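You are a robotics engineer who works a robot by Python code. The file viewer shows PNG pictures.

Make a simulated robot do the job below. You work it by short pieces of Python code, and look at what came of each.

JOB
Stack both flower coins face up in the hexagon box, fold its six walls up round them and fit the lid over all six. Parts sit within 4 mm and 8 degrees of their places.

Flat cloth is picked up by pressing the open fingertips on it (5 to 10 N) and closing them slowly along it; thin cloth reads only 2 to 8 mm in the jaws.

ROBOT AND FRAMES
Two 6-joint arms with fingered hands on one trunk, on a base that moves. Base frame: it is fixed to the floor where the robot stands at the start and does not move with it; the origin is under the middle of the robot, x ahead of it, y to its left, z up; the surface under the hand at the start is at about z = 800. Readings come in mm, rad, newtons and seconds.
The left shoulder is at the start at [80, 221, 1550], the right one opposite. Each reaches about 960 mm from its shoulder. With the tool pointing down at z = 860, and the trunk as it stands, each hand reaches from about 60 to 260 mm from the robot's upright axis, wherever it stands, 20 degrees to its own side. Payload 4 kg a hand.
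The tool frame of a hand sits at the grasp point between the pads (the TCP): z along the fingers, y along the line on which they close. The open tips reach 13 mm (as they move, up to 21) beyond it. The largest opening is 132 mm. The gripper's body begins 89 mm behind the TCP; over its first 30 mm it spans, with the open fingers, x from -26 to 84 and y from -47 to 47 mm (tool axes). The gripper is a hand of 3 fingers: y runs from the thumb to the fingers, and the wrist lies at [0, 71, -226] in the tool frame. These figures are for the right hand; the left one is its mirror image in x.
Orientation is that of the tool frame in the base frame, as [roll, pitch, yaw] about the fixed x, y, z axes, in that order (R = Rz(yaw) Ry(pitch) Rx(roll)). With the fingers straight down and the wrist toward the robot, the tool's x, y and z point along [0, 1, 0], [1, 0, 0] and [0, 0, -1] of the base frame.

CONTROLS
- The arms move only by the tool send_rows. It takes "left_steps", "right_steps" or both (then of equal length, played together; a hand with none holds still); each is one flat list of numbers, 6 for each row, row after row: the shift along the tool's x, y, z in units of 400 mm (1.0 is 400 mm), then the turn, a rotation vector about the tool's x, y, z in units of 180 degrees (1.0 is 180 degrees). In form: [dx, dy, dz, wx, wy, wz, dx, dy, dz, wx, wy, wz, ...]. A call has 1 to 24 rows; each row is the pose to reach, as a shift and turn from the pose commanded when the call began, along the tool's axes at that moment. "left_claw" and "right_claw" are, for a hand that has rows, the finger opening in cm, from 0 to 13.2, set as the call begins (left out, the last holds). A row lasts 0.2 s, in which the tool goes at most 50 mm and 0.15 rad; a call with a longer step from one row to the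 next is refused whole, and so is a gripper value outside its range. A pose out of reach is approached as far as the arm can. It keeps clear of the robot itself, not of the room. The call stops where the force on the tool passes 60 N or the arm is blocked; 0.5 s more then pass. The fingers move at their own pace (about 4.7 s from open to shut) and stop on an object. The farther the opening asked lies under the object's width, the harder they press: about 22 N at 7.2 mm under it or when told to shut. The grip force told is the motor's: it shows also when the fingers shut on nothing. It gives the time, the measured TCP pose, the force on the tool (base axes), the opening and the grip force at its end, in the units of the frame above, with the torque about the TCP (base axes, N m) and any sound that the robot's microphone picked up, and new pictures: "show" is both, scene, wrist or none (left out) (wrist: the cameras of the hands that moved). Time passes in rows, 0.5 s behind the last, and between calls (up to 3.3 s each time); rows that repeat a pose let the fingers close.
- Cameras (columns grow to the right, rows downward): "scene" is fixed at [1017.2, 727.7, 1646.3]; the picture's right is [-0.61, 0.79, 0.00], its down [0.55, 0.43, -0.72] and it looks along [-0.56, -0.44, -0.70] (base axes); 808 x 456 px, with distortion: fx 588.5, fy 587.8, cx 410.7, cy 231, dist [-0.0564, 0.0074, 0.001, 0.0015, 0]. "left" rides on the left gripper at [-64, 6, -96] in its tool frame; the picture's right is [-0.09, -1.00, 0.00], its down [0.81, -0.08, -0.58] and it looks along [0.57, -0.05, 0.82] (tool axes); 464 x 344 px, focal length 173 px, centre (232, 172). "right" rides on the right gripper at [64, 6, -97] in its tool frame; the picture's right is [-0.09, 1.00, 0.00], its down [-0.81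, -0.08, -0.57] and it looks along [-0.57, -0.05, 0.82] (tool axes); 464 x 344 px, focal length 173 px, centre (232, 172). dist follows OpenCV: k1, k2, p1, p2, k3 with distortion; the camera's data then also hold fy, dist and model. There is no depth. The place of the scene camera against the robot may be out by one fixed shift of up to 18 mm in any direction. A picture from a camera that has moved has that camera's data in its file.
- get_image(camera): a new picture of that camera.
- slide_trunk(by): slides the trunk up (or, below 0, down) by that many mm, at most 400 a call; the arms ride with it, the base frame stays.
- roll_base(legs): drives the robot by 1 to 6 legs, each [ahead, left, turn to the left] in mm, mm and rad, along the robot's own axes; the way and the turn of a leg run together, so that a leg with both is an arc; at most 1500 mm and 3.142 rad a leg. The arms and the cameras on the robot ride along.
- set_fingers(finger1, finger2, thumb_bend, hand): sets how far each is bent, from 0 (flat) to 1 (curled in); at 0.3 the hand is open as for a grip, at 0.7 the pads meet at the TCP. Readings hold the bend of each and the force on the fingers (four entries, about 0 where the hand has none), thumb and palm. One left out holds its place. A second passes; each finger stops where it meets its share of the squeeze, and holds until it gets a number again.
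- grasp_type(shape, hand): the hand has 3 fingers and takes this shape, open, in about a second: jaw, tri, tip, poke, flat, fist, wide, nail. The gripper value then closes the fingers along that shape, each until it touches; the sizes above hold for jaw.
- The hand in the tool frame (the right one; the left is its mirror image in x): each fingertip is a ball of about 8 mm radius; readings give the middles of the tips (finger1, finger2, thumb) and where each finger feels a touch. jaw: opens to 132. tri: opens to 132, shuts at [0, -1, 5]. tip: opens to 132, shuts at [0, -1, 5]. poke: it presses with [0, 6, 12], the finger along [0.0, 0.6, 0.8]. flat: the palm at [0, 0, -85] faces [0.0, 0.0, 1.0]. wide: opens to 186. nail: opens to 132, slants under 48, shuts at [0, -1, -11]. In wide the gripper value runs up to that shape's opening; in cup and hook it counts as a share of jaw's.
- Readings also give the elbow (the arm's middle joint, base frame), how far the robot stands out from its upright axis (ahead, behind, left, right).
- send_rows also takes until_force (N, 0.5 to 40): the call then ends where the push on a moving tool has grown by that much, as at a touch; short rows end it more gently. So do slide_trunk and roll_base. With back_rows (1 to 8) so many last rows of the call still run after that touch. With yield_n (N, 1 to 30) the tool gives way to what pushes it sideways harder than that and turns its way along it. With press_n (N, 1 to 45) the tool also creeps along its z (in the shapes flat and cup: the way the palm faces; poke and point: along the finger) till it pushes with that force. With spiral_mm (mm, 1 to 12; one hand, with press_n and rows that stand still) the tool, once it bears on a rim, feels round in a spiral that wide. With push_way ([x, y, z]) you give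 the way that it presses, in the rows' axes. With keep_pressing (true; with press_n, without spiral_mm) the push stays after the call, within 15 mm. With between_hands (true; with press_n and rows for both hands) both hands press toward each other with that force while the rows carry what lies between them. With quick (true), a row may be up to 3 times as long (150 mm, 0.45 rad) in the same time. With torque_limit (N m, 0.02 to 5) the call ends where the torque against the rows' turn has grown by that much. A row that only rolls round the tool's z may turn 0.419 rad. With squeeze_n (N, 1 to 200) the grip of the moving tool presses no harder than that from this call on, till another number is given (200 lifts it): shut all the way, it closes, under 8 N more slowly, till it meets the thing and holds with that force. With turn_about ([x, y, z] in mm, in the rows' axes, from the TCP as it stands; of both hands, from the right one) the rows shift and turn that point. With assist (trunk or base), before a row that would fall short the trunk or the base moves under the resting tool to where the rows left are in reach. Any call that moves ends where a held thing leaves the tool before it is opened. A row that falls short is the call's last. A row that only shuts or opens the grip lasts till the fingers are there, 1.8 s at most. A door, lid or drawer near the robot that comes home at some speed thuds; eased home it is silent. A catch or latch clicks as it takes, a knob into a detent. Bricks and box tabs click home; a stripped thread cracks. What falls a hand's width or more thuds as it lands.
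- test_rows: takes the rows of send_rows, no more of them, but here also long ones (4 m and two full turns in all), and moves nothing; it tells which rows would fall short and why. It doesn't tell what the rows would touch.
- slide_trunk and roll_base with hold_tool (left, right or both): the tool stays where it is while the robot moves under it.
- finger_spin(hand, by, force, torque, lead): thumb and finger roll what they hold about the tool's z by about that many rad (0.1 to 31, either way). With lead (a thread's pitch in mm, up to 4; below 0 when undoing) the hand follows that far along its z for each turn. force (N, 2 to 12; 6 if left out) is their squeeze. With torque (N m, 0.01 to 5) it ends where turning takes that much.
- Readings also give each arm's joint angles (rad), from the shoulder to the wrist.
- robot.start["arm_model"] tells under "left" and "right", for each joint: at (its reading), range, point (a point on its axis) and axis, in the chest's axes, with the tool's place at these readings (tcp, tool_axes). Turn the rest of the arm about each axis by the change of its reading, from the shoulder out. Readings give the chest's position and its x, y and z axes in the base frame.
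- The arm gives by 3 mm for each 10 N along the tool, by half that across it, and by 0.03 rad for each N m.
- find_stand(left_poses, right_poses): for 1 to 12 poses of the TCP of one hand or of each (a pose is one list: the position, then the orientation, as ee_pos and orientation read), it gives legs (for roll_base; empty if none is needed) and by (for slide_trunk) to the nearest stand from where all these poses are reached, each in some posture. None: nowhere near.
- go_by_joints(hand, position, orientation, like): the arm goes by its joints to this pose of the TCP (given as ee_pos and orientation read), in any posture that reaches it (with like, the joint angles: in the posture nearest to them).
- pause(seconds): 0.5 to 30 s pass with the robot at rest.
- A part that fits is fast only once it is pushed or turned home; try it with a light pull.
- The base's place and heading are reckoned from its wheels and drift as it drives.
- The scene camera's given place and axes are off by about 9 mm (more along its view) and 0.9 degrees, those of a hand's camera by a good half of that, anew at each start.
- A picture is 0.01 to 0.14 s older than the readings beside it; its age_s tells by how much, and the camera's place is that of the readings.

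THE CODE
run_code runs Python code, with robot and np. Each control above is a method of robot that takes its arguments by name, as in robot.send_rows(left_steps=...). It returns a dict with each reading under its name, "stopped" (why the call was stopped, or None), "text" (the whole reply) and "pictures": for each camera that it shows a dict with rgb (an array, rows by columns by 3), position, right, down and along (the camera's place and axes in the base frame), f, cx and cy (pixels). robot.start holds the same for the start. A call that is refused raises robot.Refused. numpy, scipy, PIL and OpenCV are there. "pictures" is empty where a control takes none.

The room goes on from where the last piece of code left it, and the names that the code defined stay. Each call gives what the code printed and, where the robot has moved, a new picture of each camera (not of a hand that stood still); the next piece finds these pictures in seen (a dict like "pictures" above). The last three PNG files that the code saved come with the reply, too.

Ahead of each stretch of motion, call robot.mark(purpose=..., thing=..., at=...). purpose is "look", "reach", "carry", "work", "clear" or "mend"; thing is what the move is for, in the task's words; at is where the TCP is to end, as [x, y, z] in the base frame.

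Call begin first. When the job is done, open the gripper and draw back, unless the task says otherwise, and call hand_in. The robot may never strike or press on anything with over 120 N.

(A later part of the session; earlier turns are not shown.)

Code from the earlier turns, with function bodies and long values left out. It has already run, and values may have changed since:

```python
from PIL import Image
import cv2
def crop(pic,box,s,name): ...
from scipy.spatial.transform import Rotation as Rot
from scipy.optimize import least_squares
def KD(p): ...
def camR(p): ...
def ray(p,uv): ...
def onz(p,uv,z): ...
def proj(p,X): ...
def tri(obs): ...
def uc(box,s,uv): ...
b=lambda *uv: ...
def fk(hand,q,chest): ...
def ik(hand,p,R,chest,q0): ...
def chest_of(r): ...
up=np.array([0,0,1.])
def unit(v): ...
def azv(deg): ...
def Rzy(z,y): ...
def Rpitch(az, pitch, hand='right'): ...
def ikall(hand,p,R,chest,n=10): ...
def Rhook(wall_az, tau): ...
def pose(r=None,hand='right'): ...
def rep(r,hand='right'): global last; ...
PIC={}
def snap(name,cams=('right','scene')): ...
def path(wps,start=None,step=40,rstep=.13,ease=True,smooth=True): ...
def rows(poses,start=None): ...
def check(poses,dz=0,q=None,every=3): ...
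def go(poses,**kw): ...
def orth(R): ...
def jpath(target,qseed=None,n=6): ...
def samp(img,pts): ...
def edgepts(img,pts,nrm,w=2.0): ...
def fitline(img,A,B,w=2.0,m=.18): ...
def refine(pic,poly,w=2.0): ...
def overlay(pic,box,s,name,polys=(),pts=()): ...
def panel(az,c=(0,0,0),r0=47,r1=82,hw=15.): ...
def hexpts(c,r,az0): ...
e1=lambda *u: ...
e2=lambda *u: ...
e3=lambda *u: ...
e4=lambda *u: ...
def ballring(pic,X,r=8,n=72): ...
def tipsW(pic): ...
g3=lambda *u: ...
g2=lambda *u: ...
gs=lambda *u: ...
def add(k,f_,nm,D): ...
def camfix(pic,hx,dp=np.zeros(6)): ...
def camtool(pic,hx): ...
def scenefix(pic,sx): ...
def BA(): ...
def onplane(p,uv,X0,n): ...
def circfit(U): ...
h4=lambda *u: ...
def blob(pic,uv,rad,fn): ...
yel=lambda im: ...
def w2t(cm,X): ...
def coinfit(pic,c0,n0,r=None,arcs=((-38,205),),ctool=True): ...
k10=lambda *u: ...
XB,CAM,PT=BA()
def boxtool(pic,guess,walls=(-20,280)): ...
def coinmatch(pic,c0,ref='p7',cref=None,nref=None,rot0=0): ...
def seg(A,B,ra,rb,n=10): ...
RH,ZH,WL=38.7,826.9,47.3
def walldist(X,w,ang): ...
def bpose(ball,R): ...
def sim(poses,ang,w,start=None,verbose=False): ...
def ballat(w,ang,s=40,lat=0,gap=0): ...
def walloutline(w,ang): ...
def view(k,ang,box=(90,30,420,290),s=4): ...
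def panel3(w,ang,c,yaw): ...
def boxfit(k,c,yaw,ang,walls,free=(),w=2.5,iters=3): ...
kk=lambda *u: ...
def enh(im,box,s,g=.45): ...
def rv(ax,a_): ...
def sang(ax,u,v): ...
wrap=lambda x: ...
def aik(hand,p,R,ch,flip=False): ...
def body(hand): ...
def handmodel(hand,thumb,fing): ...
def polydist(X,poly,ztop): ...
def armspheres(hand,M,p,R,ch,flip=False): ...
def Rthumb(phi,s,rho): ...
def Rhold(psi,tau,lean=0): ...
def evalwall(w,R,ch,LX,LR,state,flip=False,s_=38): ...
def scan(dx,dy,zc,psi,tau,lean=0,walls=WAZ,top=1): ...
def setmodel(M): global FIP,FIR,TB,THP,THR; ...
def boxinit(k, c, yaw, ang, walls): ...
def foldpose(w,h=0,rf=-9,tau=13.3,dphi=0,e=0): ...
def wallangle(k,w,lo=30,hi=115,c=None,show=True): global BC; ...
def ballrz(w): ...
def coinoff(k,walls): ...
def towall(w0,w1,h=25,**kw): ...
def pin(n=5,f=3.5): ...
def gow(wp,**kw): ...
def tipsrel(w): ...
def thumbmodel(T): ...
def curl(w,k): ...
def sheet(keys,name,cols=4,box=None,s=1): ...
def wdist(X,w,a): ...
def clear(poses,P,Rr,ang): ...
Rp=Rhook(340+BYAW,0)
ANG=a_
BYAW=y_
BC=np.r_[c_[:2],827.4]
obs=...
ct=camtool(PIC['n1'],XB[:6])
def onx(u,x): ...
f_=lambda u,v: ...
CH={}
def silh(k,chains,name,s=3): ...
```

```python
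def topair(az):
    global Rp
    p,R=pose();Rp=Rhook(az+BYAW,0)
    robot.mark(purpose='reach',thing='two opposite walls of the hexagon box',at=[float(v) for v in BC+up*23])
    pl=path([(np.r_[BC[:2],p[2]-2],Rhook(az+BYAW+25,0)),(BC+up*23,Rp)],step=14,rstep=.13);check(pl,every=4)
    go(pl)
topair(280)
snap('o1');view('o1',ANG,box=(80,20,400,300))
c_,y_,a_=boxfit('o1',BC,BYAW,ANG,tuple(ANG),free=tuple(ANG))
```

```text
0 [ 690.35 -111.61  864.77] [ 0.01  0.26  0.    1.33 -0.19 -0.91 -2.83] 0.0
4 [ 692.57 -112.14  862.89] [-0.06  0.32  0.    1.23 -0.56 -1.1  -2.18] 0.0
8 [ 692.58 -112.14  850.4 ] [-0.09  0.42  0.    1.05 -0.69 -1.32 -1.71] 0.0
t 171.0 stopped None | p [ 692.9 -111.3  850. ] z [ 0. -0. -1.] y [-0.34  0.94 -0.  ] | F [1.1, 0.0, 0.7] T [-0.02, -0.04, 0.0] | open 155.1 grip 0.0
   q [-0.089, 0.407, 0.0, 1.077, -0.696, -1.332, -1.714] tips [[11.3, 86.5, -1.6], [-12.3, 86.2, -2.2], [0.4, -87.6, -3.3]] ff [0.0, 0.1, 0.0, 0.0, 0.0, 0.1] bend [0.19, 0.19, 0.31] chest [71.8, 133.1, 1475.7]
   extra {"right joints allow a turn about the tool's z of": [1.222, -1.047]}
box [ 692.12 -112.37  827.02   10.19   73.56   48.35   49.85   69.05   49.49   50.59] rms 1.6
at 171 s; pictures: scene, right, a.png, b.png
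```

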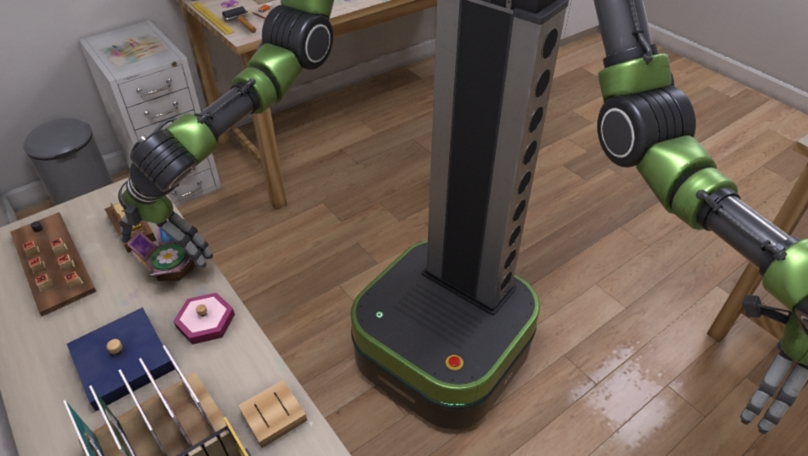

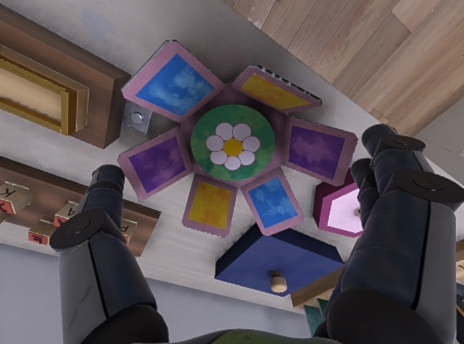

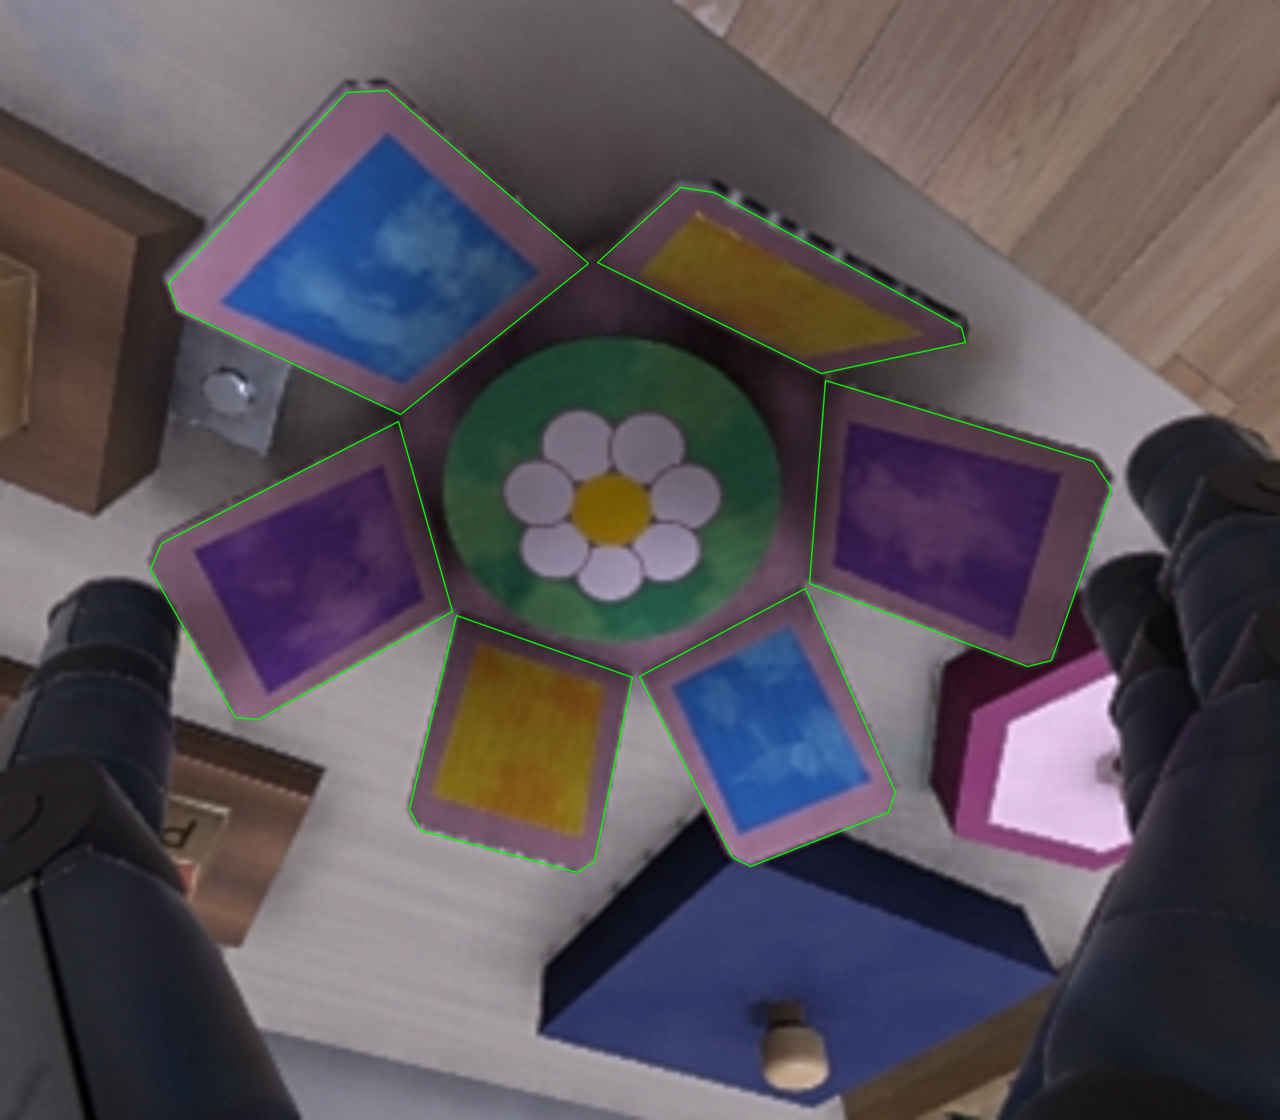

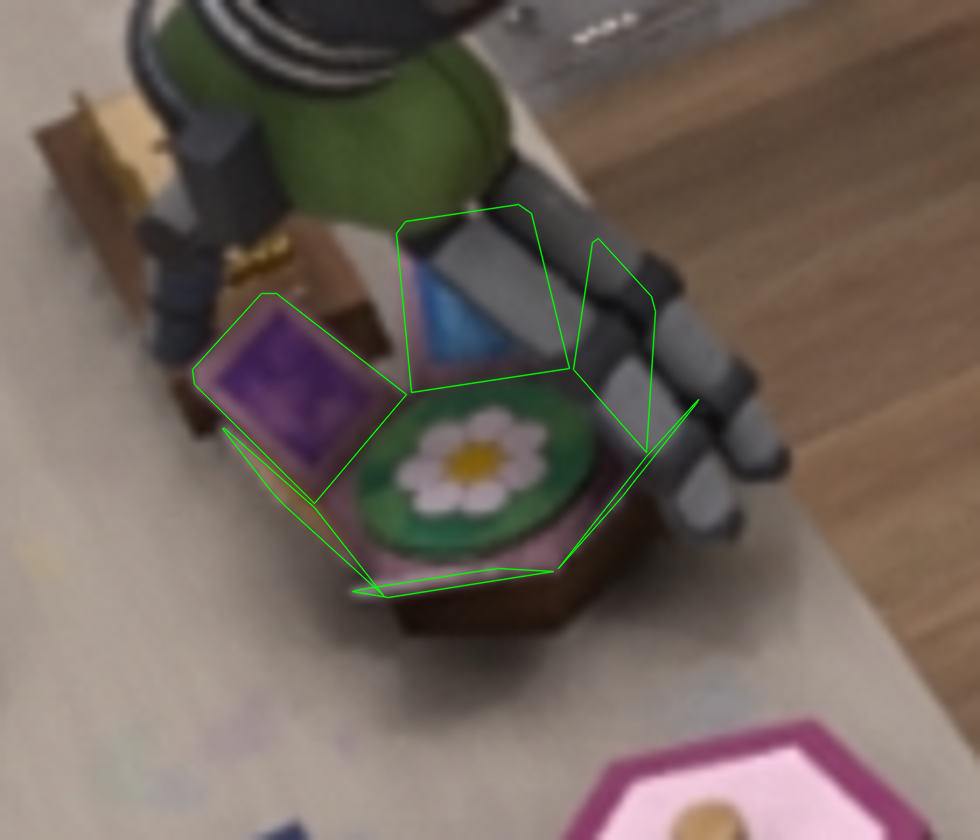

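```python
def pinch(d=(0,0),claw=2.8):
    p,R=pose();h0=p[2]-BC[2]
    robot.mark(purpose='work',thing='two opposite walls of the hexagon box',at=[float(v) for v in BC+up*29])
    hs=[h0,h0+1.5,26,28,30,31.5,32,32,31,30,29]+[28.5]*9
    return go([(np.r_[p[:2]+d,BC[2]+h],R) for h in hs],right_claw=claw)
pinch((-.3,-.5))
snap('o2');view('o2',ANG,box=(80,20,400,300))
```

```text
t 175.5 stopped None | p [ 694.1 -112.4  856.4] z [ 0. -0. -1.] y [-0.34  0.94 -0.  ] | F [-0.1, -0.2, 2.3] T [-0.02, -0.01, 0.01] | open 29.9 grip 3.6
   q [-0.086, 0.405, 0.0, 1.096, -0.693, -1.342, -1.73] tips [[12.3, 25.9, 4.8], [-11.8, 26.4, 5.0], [0.2, -18.3, 2.4]] ff [1.2, 1.5, 0.0, 0.0, 2.3, 0.0] bend [0.59, 0.59, 0.64] chest [71.6, 133.3, 1475.7]
   extra {'left_mean force': [0.08, -0.13, 0.25], 'right_mean force': [0.02, 0.02, 0.89], 'right_touch': [[11.4, 23.6, 12.5], [-12.6, 22.8, 12.1], [-0.4, -12.7, 7.9]], "right joints allow a turn about the tool's z of": [1.396, -1.047]}
at 176 s; pictures: scene, right, a.png, b.png
```

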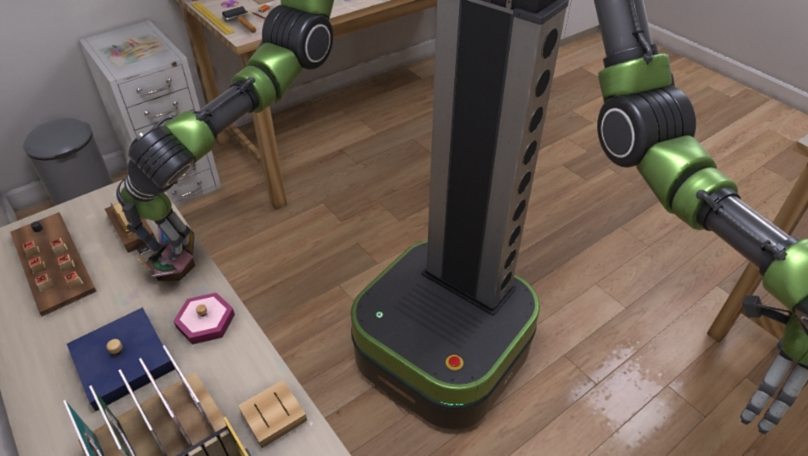

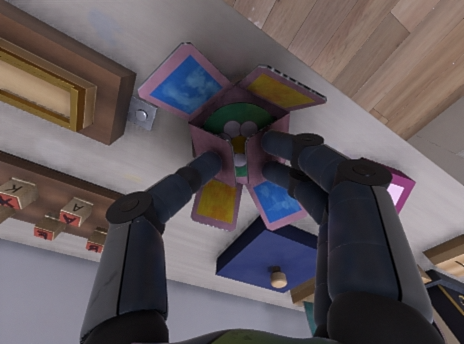

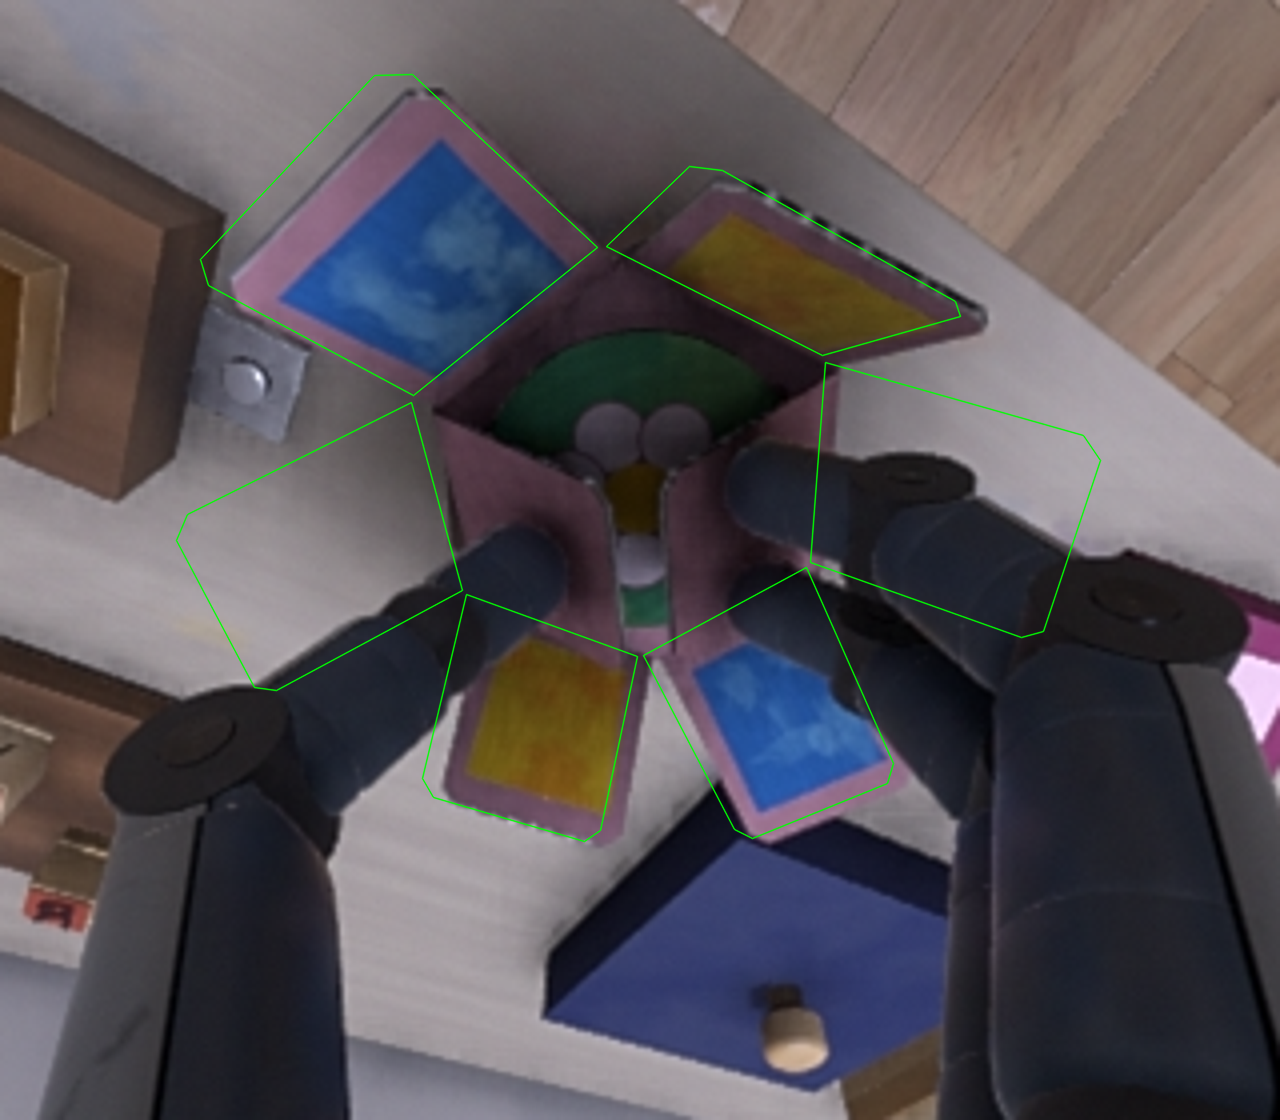

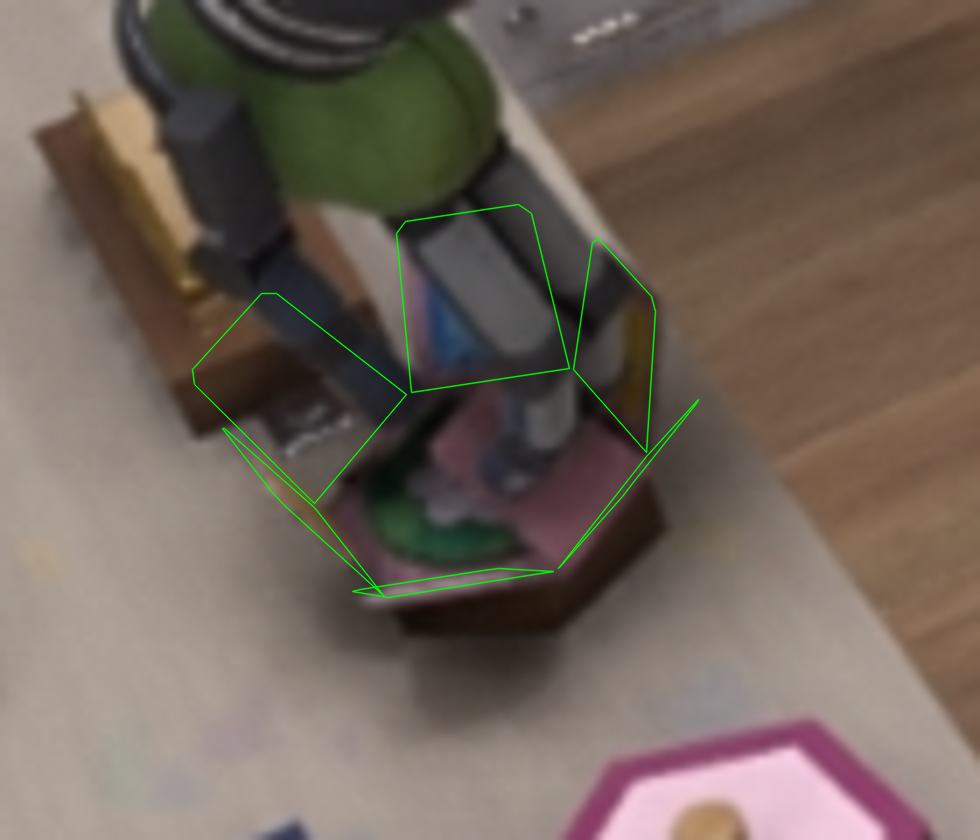

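```python
def unpinch(claw=15.6,top=7):
    p,R=pose();robot.mark(purpose='clear',thing='two opposite walls of the hexagon box',at=[float(v) for v in p+up*top])
    return go([(p,R)]*14+[(p+up*top*h,R) for h in (.15,.4,.75,1)],right_claw=claw)
unpinch()
def refit(k,guess,d=(0,0,0)):
    global ANG,BYAW,BC
    A_=dict(ANG);A_.update(guess)
    c_,y_,a_=boxfit(k,BC+d,BYAW,A_,tuple(ANG),free=tuple(guess),w=4)
    c_,y_,a_=boxfit(k,c_,y_,a_,tuple(ANG),free=tuple(ANG));ANG=a_;BYAW=y_;BC=np.r_[c_[:2],827.3]
    coinoff(k,tuple(ANG));view(k,ANG,box=(80,20,400,300))
snap('o3');refit('o3',{100:72,280:72},(0,3,0))
```

```text
t 181.1 stopped None | p [ 692.1 -112.1  862.4] z [ 0. -0. -1.] y [-0.34  0.94 -0.  ] | F [0.0, -0.8, 1.0] T [0.0, 0.03, -0.02] | open 155.7 grip 0.1
   q [-0.089, 0.398, 0.0, 1.127, -0.689, -1.361, -1.744] tips [[11.7, 86.4, -2.2], [-11.8, 86.2, -1.7], [0.1, -87.6, -3.9]] ff [0.1, 0.1, 0.0, 0.0, 0.1, 0.1] bend [0.19, 0.19, 0.31] chest [71.8, 133.2, 1475.7]
   extra {"right joints allow a turn about the tool's z of": [1.571, -1.047]}
box [ 692.15 -109.71  826.65   10.44   72.91   71.62] rms 2.08
box [ 692.35 -109.71  826.45   10.41   73.37   47.37   72.62   68.43   49.05   71.52] rms 2.14
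box [ 692.35 -109.71  826.45   10.41] rms 2.14
coin offset [-1.74 -0.89  4.4 ]
at 181 s; pictures: scene, right, a.png, b.png
```

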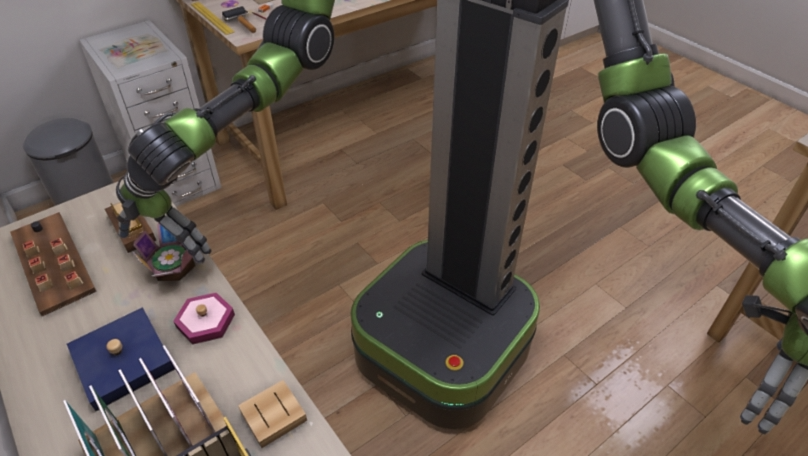

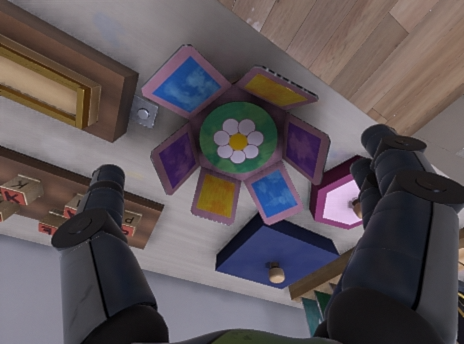

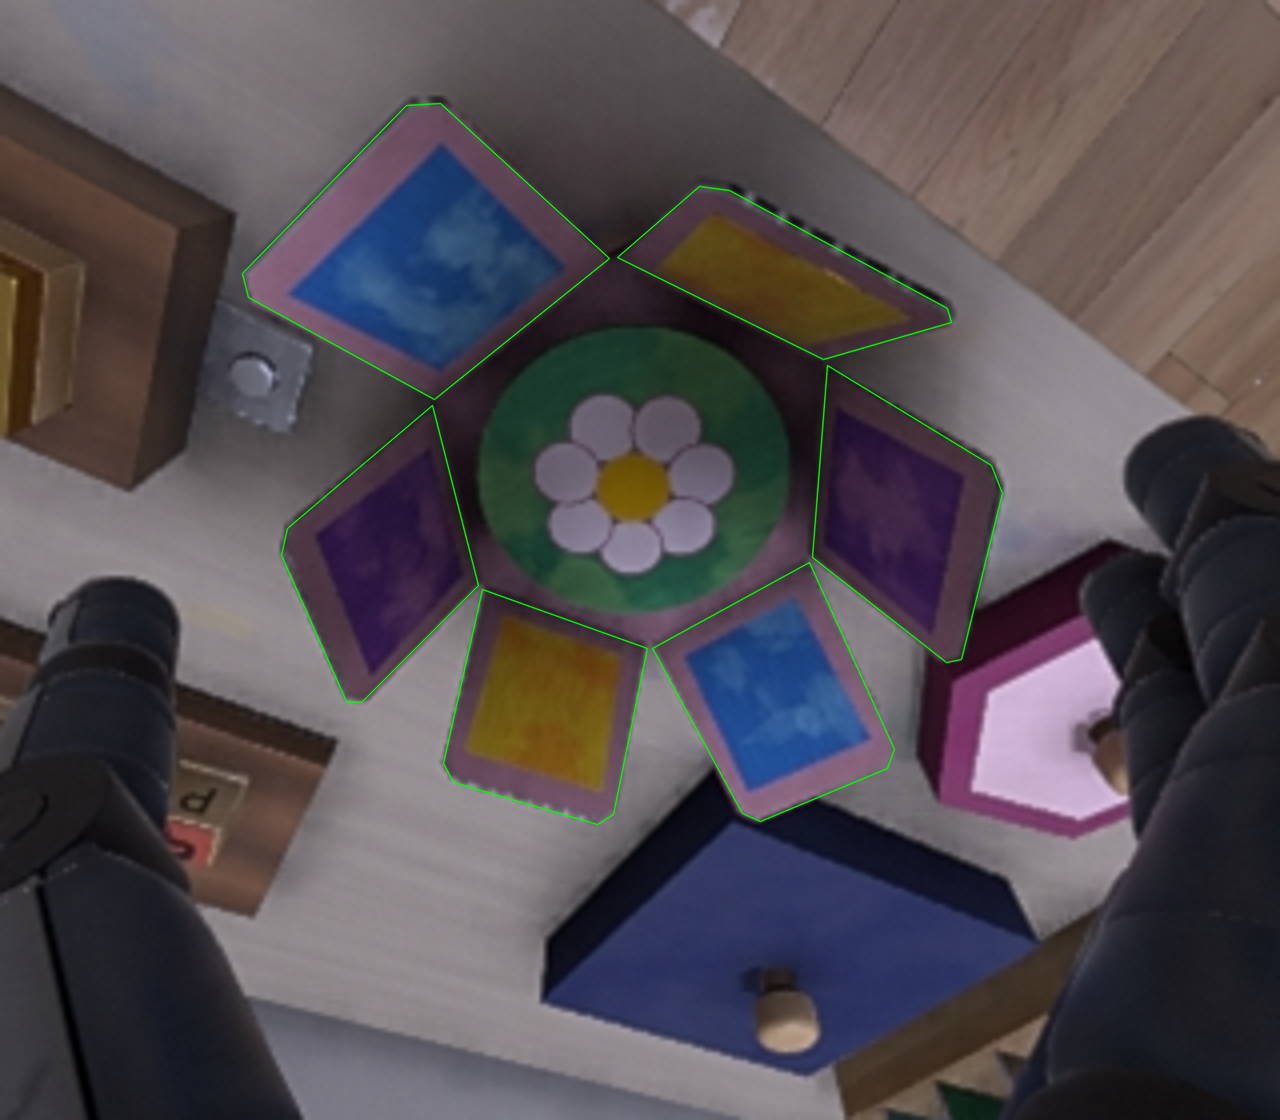

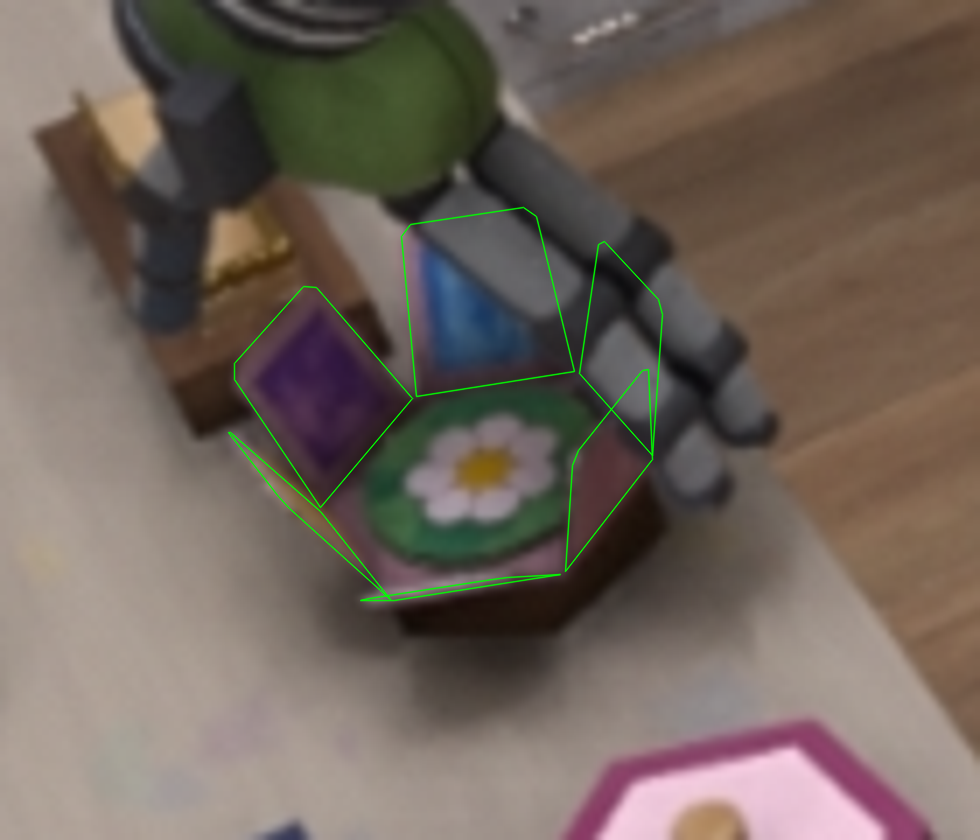

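```python
LC=np.array([734.2,43.0,820.7])
def cup(hand,az,h=18,zc=-35,pitch=0):
    R=Rpitch(az,pitch,hand);return BC+up*h-R[:,2]*zc,R
def chst(x,y,z,th=0): return (np.array([x+3.3,y+1.6,z]),Rot.from_euler('z',th).as_matrix())
res=[]
for ch_,lh in (('right','left'),('left','right')):
  for az in (20.4,-39.6):
    best=[]
    for x in range(68,270,40):
      for y in range(-228,140,40):
        for z in range(1200,1480,40):
            ch=chst(x,y,z);p,R=cup(ch_,az)
            m1=min(aik(ch_,p,R,ch)[1],aik(ch_,p-R[:,2]*100,R,ch)[1])
            if m1<.1: continue
            m2=max((min(aik(lh,P,Rhook(a,0),ch)[1] for P in (LC+up*20,LC+up*110,BC+up*70,BC+up*105)),a) for a in range(-90,91,30))
            best.append((round(min(m1,m2[0]),2),x,y,z,round(m1,2),m2[1]))
    best.sort(reverse=True);print(ch_,az,best[:4],'| here',[b for b in best if b[1]==68 and b[2]==132][:3])
```

```text
right 20.4 [(np.float64(0.48), 188, -108, 1440, np.float64(0.57), -60), (np.float64(0.47), 108, 52, 1400, np.float64(0.54), 30), (np.float64(0.47), 108, -68, 1400, np.float64(0.58), -60), (np.float64(0.47), 108, -108, 1400, np.float64(0.54), -60)] | here [(np.float64(0.34), 68, 132, 1280, np.float64(0.39), 0), (np.float64(0.31), 68, 132, 1240, np.float64(0.39), 0), (np.float64(0.28), 68, 132, 1200, np.float64(0.39), 0)]
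right -39.6 [(np.float64(0.49), 268, 92, 1440, np.float64(0.49), 0), (np.float64(0.47), 108, 52, 1400, np.float64(0.47), 30), (np.float64(0.46), 268, 52, 1440, np.float64(0.49), 0), (np.float64(0.46), 108, 12, 1400, np.float64(0.46), 30)] | here [(np.float64(0.28), 68, 132, 1200, np.float64(0.29), 0), (np.float64(0.26), 68, 132, 1320, np.float64(0.32), -60), (np.float64(0.11), 68, 132, 1360, np.float64(0.11), -60)]
left 20.4 [(np.float64(0.51), 268, -148, 1440, np.float64(0.51), 0), (np.float64(0.48), 268, -108, 1440, np.float64(0.48), 0), (np.float64(0.45), 228, -148, 1440, np.float64(0.45), 0), (np.float64(0.44), 228, -108, 1440, np.float64(0.55), 0)] | here []
left -39.6 [(np.float64(0.49), 268, -108, 1440, np.float64(0.5), 0), (np.float64(0.44), 268, -108, 1400, np.float64(0.51), 0), (np.float64(0.44), 228, -108, 1440, np.float64(0.52), 0), (np.float64(0.42), 148, -68, 1400, np.float64(0.48), -30)] | here [(np.float64(0.27), 68, 132, 1280, np.float64(0.33), -30), (np.float64(0.24), 68, 132, 1240, np.float64(0.57), -30), (np.float64(0.17), 68, 132, 1200, np.float64(0.81), -30)]
at 181 s; pictures: none, as the robot has not moved
```

```python
for z in (1260,1290,1320,1350):
    ch=chst(68.5,131.5,z);p,R=cup('right',20.4)
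    print(z,'R',*[np.round(v,2) for v in aik('right',p,R,ch)],'back',aik('right',p-R[:,2]*100,R,ch)[:2])
    for a in (-30,0,30): print('   L',a,[round(aik('left',P,Rhook(a,0),ch)[1],2) for P in (LC+up*20,LC+up*110,BC+up*70,BC+up*105)],*[np.round(v,2) for v in aik('left',BC+up*80,Rhook(a,0),ch)])
# finger chains as a function of tip y
TY=[101.7,86.7,63.7,43.5,30.6,22,9];FY=[102.4,85.4,62.9,43.2,31.5,22,8]
TC=[np.vstack([[-28,-88],CH[k][0][1:]]) for k in obs]+[np.array([[-28,-88],[-43,-41.5],[-22.5,-10.3],[-9,4]])]
FC=[np.vstack([[28,-88],CH[k][1][1:]]) for k in obs]+[np.array([[28,-88],[41,-42],[26,-9.5],[8,5]])]
def chain(y,Y,C): return np.array([[np.interp(-y,-np.array(Y),[c[i][j] for c in C]) for j in (0,1)] for i in range(4)])
def fsph(x,C,rs,n=(20,16,10)):
    P=[];Rr=[]
    for i in range(3):
        for t in np.linspace(0,1,n[i]): P.append(np.r_[x,C[i]+(C[i+1]-C[i])*t]);Rr.append(rs[i])
    return np.array(P),np.array(Rr)
def hand3(yt,y1,y2):
    L=[fsph(0,chain(yt,TY,TC),(11,9.3,8.3)),fsph(12,chain(y1,FY,FC),(9.7,8.7,8)),fsph(-12,chain(y2,FY,FC),(9.7,8.7,8))]
    return np.vstack([l[0] for l in L]),np.concatenate([l[1] for l in L])
AS=np.arange(66,116,.5)
def held(X,Rr,dyaw=0,ret=False):
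    """X: sphere centres relative to box floor centre (world axes); least angle each wall can lean back to"""
    out=[];who=[]
    for w in (-20,40,100,160,220,280):
        n=azv(w+BYAW+dyaw);t=azv(w+BYAW+dyaw+90);r=X@n-RH;l=np.abs(X@t);z=X[:,2]+.8
        m=(l<35)&(r>-14)&(r<35);idx=np.where(m)[0]
        if not m.any(): out.append(66);who.append(-1);continue
        r,l,z=r[m],l[m],z[m];c,s_=np.cos(np.radians(AS))[:,None],np.sin(np.radians(AS))[:,None]
        s=np.clip(r*c+z*s_,0,WL);D=np.sqrt((r-s*c)**2+(z-s*s_)**2+np.maximum(l-(21.5-3.2*s/44.3),0)**2)-.9-Rr[m];d=D.min(1)
        j=np.where(d<0)[0]
        if len(j)==0: out.append(66);who.append(-1)
        elif j[-1]==len(AS)-1: out.append(116);who.append(idx[D[-1].argmin()])
        else: j=j[-1];out.append(AS[j]+.5*d[j]/(d[j]-d[j+1]));who.append(idx[D[j].argmin()])
    return (np.array(out),who) if ret else np.array(out)
def cupX(x,az=20.4,y2=80,h=18,pitch=0,roll=0):
    yt,y1,yc,zc,da=x;P,Rr=hand3(yt,y1,y2);R=Rpitch(az+da,pitch)@Rot.from_euler('z',roll,degrees=True).as_matrix()
    return (P-[0,yc,zc])@R.T+up*h,Rr
for az in (20.4,-9.6):
  for h,roll in ((18,0),(22,6.5),(22,-6.5)):
    s=least_squares(lambda x:held(*cupX(x,az,h=h,roll=roll))-94,[33,33,0,-35,0],diff_step=None,x_scale=1,method='trf',jac='3-point')
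    print(az,h,roll,s.x.round(1),*held(*cupX(s.x,az,h=h,roll=roll),ret=True))
```

```text
1260 R [ 0.37  0.11  0.    1.44  1.57 -1.43 -0.02] 0.58 [ 220.9  -117.85  891.55] [ 538.27 -242.46  845.26] back (array([ 0.57, -0.08,  0.  ,  1.65,  1.57, -1.62, -0.  ]), np.float64(0.3871015517709633))
   L -30 [np.float64(-0.1), np.float64(-0.1), np.float64(0.06), np.float64(0.05)] [-0.72  0.87  0.    1.06 -0.13 -1.25 -2.94] 0.06 [ 381.11  146.43 1048.02] [ 631.06  -74.37 1132.84]
   L 0 [np.float64(0.39), np.float64(0.32), np.float64(0.41), np.float64(0.47)] [-0.77  0.93  0.    0.94 -0.47 -1.36 -2.39] 0.43 [ 379.68  126.21 1067.87] [ 621.6  -109.75 1132.84]
   L 30 [np.float64(0.52), np.float64(0.36), np.float64(0.1), np.float64(0.16)] [-0.8   1.09  0.    0.63 -0.67 -1.53 -1.86] 0.12 [ 391.37  101.43 1119.92] [ 631.1  -145.12 1132.84]
1290 R [ 0.37  0.12  0.    1.33  1.59 -1.43 -0.12] 0.58 [ 226.22 -119.96  922.82] [ 538.27 -242.46  845.26] back (array([ 0.57, -0.06,  0.  ,  1.54,  1.56, -1.62, -0.09]), np.float64(0.3873072101621262))
   L -30 [np.float64(-0.1), np.float64(-0.1), np.float64(0.07), np.float64(0.06)] [-0.72  0.85  0.    1.02 -0.14 -1.18 -2.93] 0.07 [ 377.35  149.72 1070.89] [ 631.06  -74.37 1132.84]
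   L 0 [np.float64(0.42), np.float64(0.34), np.float64(0.34), np.float64(0.42)] [-0.77  0.91  0.    0.89 -0.48 -1.29 -2.36] 0.37 [ 377.    128.8  1091.74] [ 621.6  -109.75 1132.84]
   L 30 [np.float64(0.5), np.float64(0.41), np.float64(0.03), np.float64(0.11)] [-0.8   1.09  0.    0.54 -0.67 -1.46 -1.8 ] 0.06 [ 391.48  101.25 1150.43] [ 631.1  -145.12 1132.84]
1320 R [ 0.37  0.15  0.    1.21  1.6  -1.43 -0.22] 0.58 [ 234.71 -123.31  955.04] [ 538.27 -242.46  845.26] back (array([ 0.57, -0.04,  0.  ,  1.43,  1.56, -1.62, -0.18]), np.float64(0.387928731557764))
   L -30 [np.float64(-0.09), np.float64(-0.1), np.float64(0.08), np.float64(0.07)] [-0.72  0.83  0.    0.96 -0.14 -1.1  -2.92] 0.08 [ 374.6   152.1  1095.91] [ 631.06  -74.37 1132.84]
   L 0 [np.float64(0.45), np.float64(0.37), np.float64(0.26), np.float64(0.36)] [-0.77  0.9   0.    0.82 -0.49 -1.23 -2.32] 0.29 [ 375.43  130.28 1118.31] [ 621.6  -109.75 1132.84]
   L 30 [np.float64(0.39), np.float64(0.46), np.float64(-0.04), np.float64(0.05)] [-0.8   1.12  0.    0.38 -0.69 -1.36 -1.72] -0.01 [ 394.85   97.66 1193.38] [ 631.1  -145.12 1132.84]
1350 R [ 0.37  0.18  0.    1.06  1.61 -1.44 -0.32] 0.57 [ 247.13 -128.23  988.73] [ 538.27 -242.46  845.26] back (array([ 0.57, -0.02,  0.  ,  1.31,  1.55, -1.62, -0.28]), np.float64(0.38902089061455714))
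   L -30 [np.float64(-0.09), np.float64(-0.1), np.float64(0.1), np.float64(0.08)] [-0.72  0.82  0.    0.89 -0.15 -1.03 -2.91] 0.09 [ 373.19  153.31 1123.43] [ 631.06  -74.37 1132.84]
   L 0 [np.float64(0.49), np.float64(0.39), np.float64(0.17), np.float64(0.28)] [-0.77  0.9   0.    0.73 -0.51 -1.15 -2.27] 0.2 [ 375.43  130.21 1148.38] [ 621.6  -109.75 1132.84]
   L 30 [np.float64(0.27), np.float64(0.52), np.float64(-0.13), np.float64(-0.03)] [-0.8   1.16  0.    0.21 -0.71 -1.26 -1.63] -0.1 [ 398.14   94.13 1237.74] [ 631.1  -145.12 1132.84]
20.4 18 0 [ 36.9  33.8   0.2 -34.7   2.1] [93.99 93.8  94.23 93.99 94.01 94.01] [np.int64(85), np.int64(39), np.int64(35), np.int64(12), np.int64(57), np.int64(59)]
20.4 22 6.5 [ 35.6  32.2   0.3 -35.3   3.1] [93.77 93.6  94.53 93.78 93.8  94.3 ] [np.int64(84), np.int64(39), np.int64(35), np.int64(12), np.int64(57), np.int64(80)]
20.4 22 -6.5 [ 37.6  35.2   0.2 -34.4   1.5] [93.99 93.77 94.26 94.   94.11 93.92] [np.int64(85), np.int64(39), np.int64(38), np.int64(12), np.int64(58), np.int64(59)]
-9.6 18 0 [ 36.8  25.8  -4.9 -38.   -7.4] [ 89.48 100.58  99.5   90.11  93.12  94.24] [np.int64(44), np.int64(23), np.int64(17), np.int64(1), np.int64(72), np.int64(74)]
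-9.6 22 6.5 [ 37.3  31.7   0.3 -35.9  19.3] [93.75 93.99 94.3  93.73 93.92 94.3 ] [np.int64(88), np.int64(33), np.int64(9), np.int64(8), np.int64(61), np.int64(86)]
-9.6 22 -6.5 [ 35.7  35.8   0.2 -35.5 -19.1] [93.16 94.97 93.81 93.7  94.53 93.7 ] [np.int64(42), np.int64(40), np.int64(14), np.int64(55), np.int64(77), np.int64(79)]
at 181 s; pictures: none, as the robot has not moved
```

```python
topair(220)
snap('q1');view('q1',ANG,box=(80,20,400,300))
c_,y_,a_=boxfit('q1',BC,BYAW,ANG,tuple(ANG),free=tuple(ANG));p,R=pose();print(R.T@(c_-p))
```

```text
0 [ 692.14 -111.74  862.38] [-0.09  0.42  0.    1.08 -0.7  -1.39 -1.68] 0.0
4 [ 692.34 -109.77  860.88] [-0.09  0.55  0.    0.87 -0.67 -1.62 -1.28] 0.0
8 [ 692.35 -109.71  852.12] [-0.07  0.71  0.    0.55 -0.52 -1.73 -0.83] 0.0
9 [ 692.35 -109.71  850.3 ] [-0.06  0.74  0.    0.48 -0.5  -1.73 -0.77] 0.0
t 183.6 stopped None | p [ 694.  -109.6  852.2] z [ 0. -0. -1.] y [ 0.64  0.77 -0.  ] | F [-0.5, 0.7, 1.0] T [0.0, 0.03, -0.01] | open 155.7 grip 0.1
   q [-0.061, 0.73, 0.0, 0.525, -0.501, -1.747, -0.784] tips [[11.7, 86.4, -2.2], [-11.8, 86.2, -1.7], [0.1, -87.6, -3.9]] ff [0.0, 0.0, 0.0, 0.1, 0.1, 0.0] bend [0.19, 0.19, 0.31] chest [72.3, 133.1, 1475.7]
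   extra {"right joints allow a turn about the tool's z of": [0.175, -2.094]}
box [ 692.42 -108.9   828.11   10.52   73.17   47.38   73.09   68.72   48.93   71.55] rms 2.03
[ 1.71 -0.43 24.09]
at 184 s; pictures: scene, right, a.png, b.png
```

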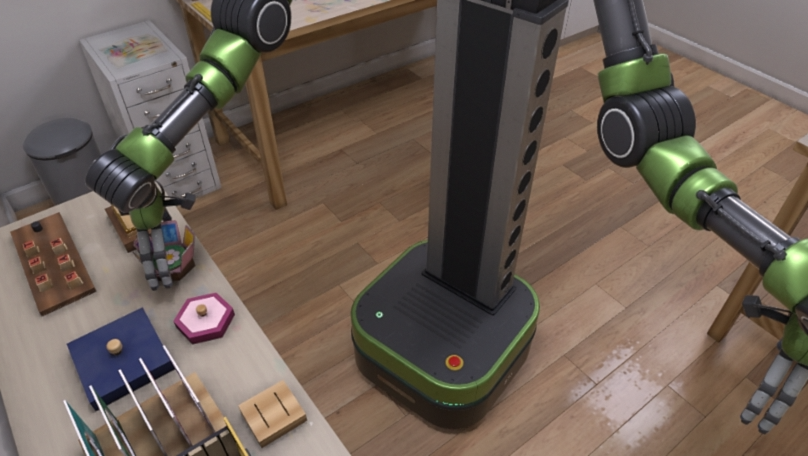

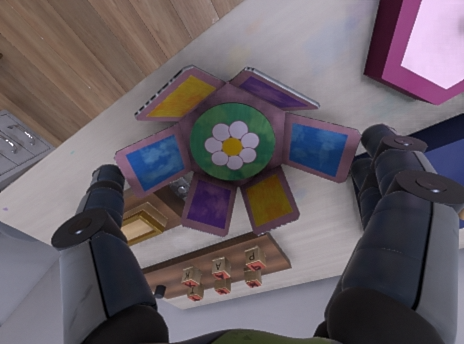

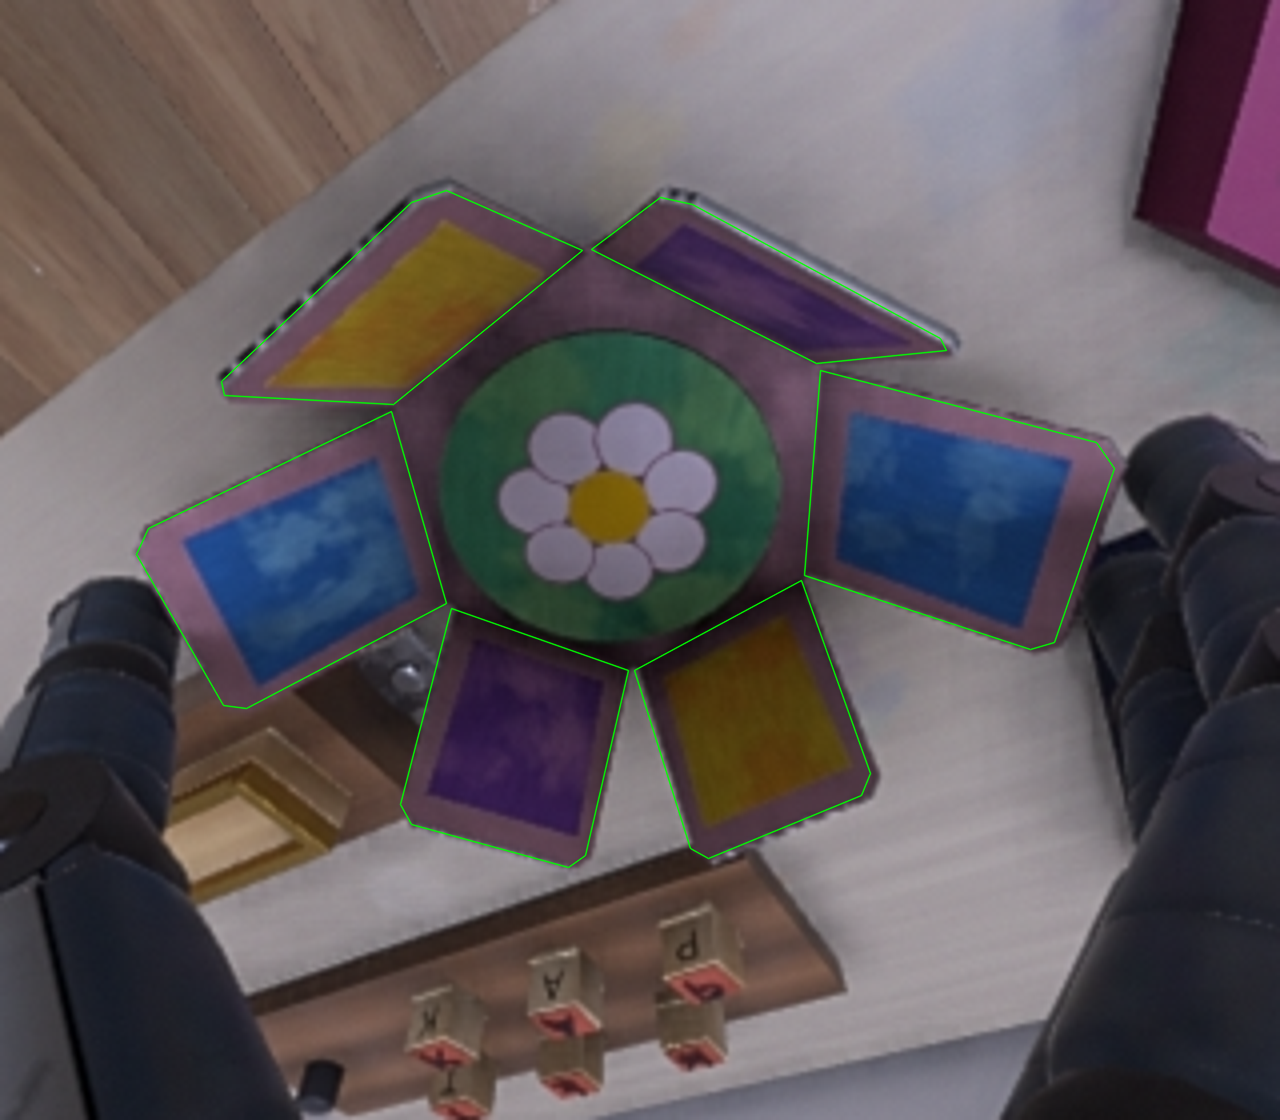

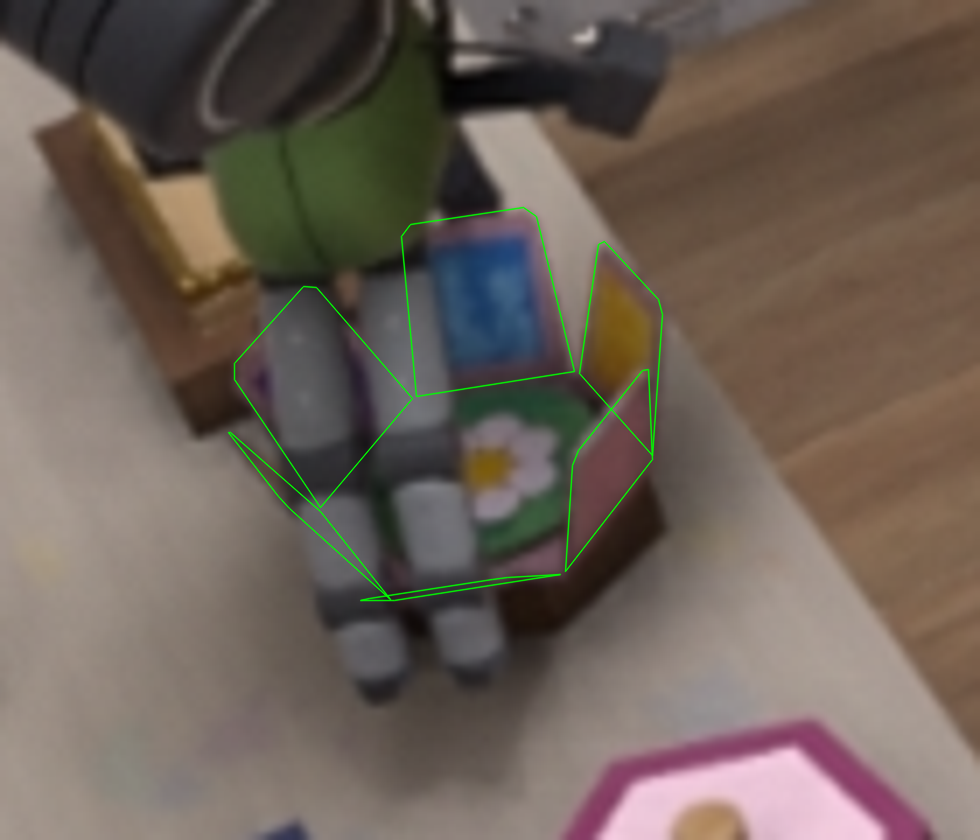

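```python
r=pinch((-2.0,-.3))
snap('q2')
if not r['stopped']:
    unpinch(claw=13.6,top=10)
    snap('q3');refit('q3',{40:72,220:71})
crop(PIC['q2'],(80,20,400,300),3,'c.png')
```

```text
t 188.2 stopped None | p [ 692.9 -108.7  854. ] z [-0. -0. -1.] y [ 0.64  0.77 -0.  ] | F [-0.6, 0.0, 2.0] T [0.05, 0.01, 0.0] | open 35.8 grip 4.1
   q [-0.063, 0.7, 0.0, 0.588, -0.503, -1.778, -0.801] tips [[12.1, 26.8, 5.0], [-12.0, 27.2, 5.3], [-0.7, -22.5, 3.5]] ff [0.9, 0.9, 0.1, 0.0, 2.3, 0.0] bend [0.58, 0.59, 0.6] chest [72.0, 133.1, 1475.7]
   extra {'left_mean force': [0.15, 0.08, -0.13], 'right_mean force': [0.04, -0.18, 0.61], 'right_touch': [[12.3, 22.4, 8.9], [-10.8, 20.9, 9.0], [0.4, -18.0, 9.5]], "right joints allow a turn about the tool's z of": [0.349, -2.094]}
t 193.7 stopped None | p [ 691.3 -108.7  863.6] z [-0. -0. -1.] y [ 0.64  0.77 -0.  ] | F [-0.9, -0.4, 0.3] T [-0.02, 0.0, 0.0] | open 132.5 grip 0.1
   q [-0.063, 0.67, 0.0, 0.674, -0.51, -1.827, -0.829] tips [[11.9, 75.9, 4.0], [-12.4, 74.7, 4.1], [0.2, -76.7, 3.3]] ff [0.1, 0.0, 0.1, 0.1, 0.0, 0.0] bend [0.29, 0.29, 0.27] chest [72.2, 133.1, 1475.7]
   extra {"right joints allow a turn about the tool's z of": [0.524, -2.094]}
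box [ 691.52 -110.27  826.44    9.59   67.75   74.13] rms 1.48
box [ 691.6  -110.19  826.5     9.51   73.29   67.95   70.94   68.44   74.01   70.99] rms 1.92
box [ 691.6  -110.19  826.51    9.5 ] rms 1.91
coin offset [-0.49  1.2   4.4 ]
at 194 s; pictures: scene, right, a.png, b.png, c.png
```

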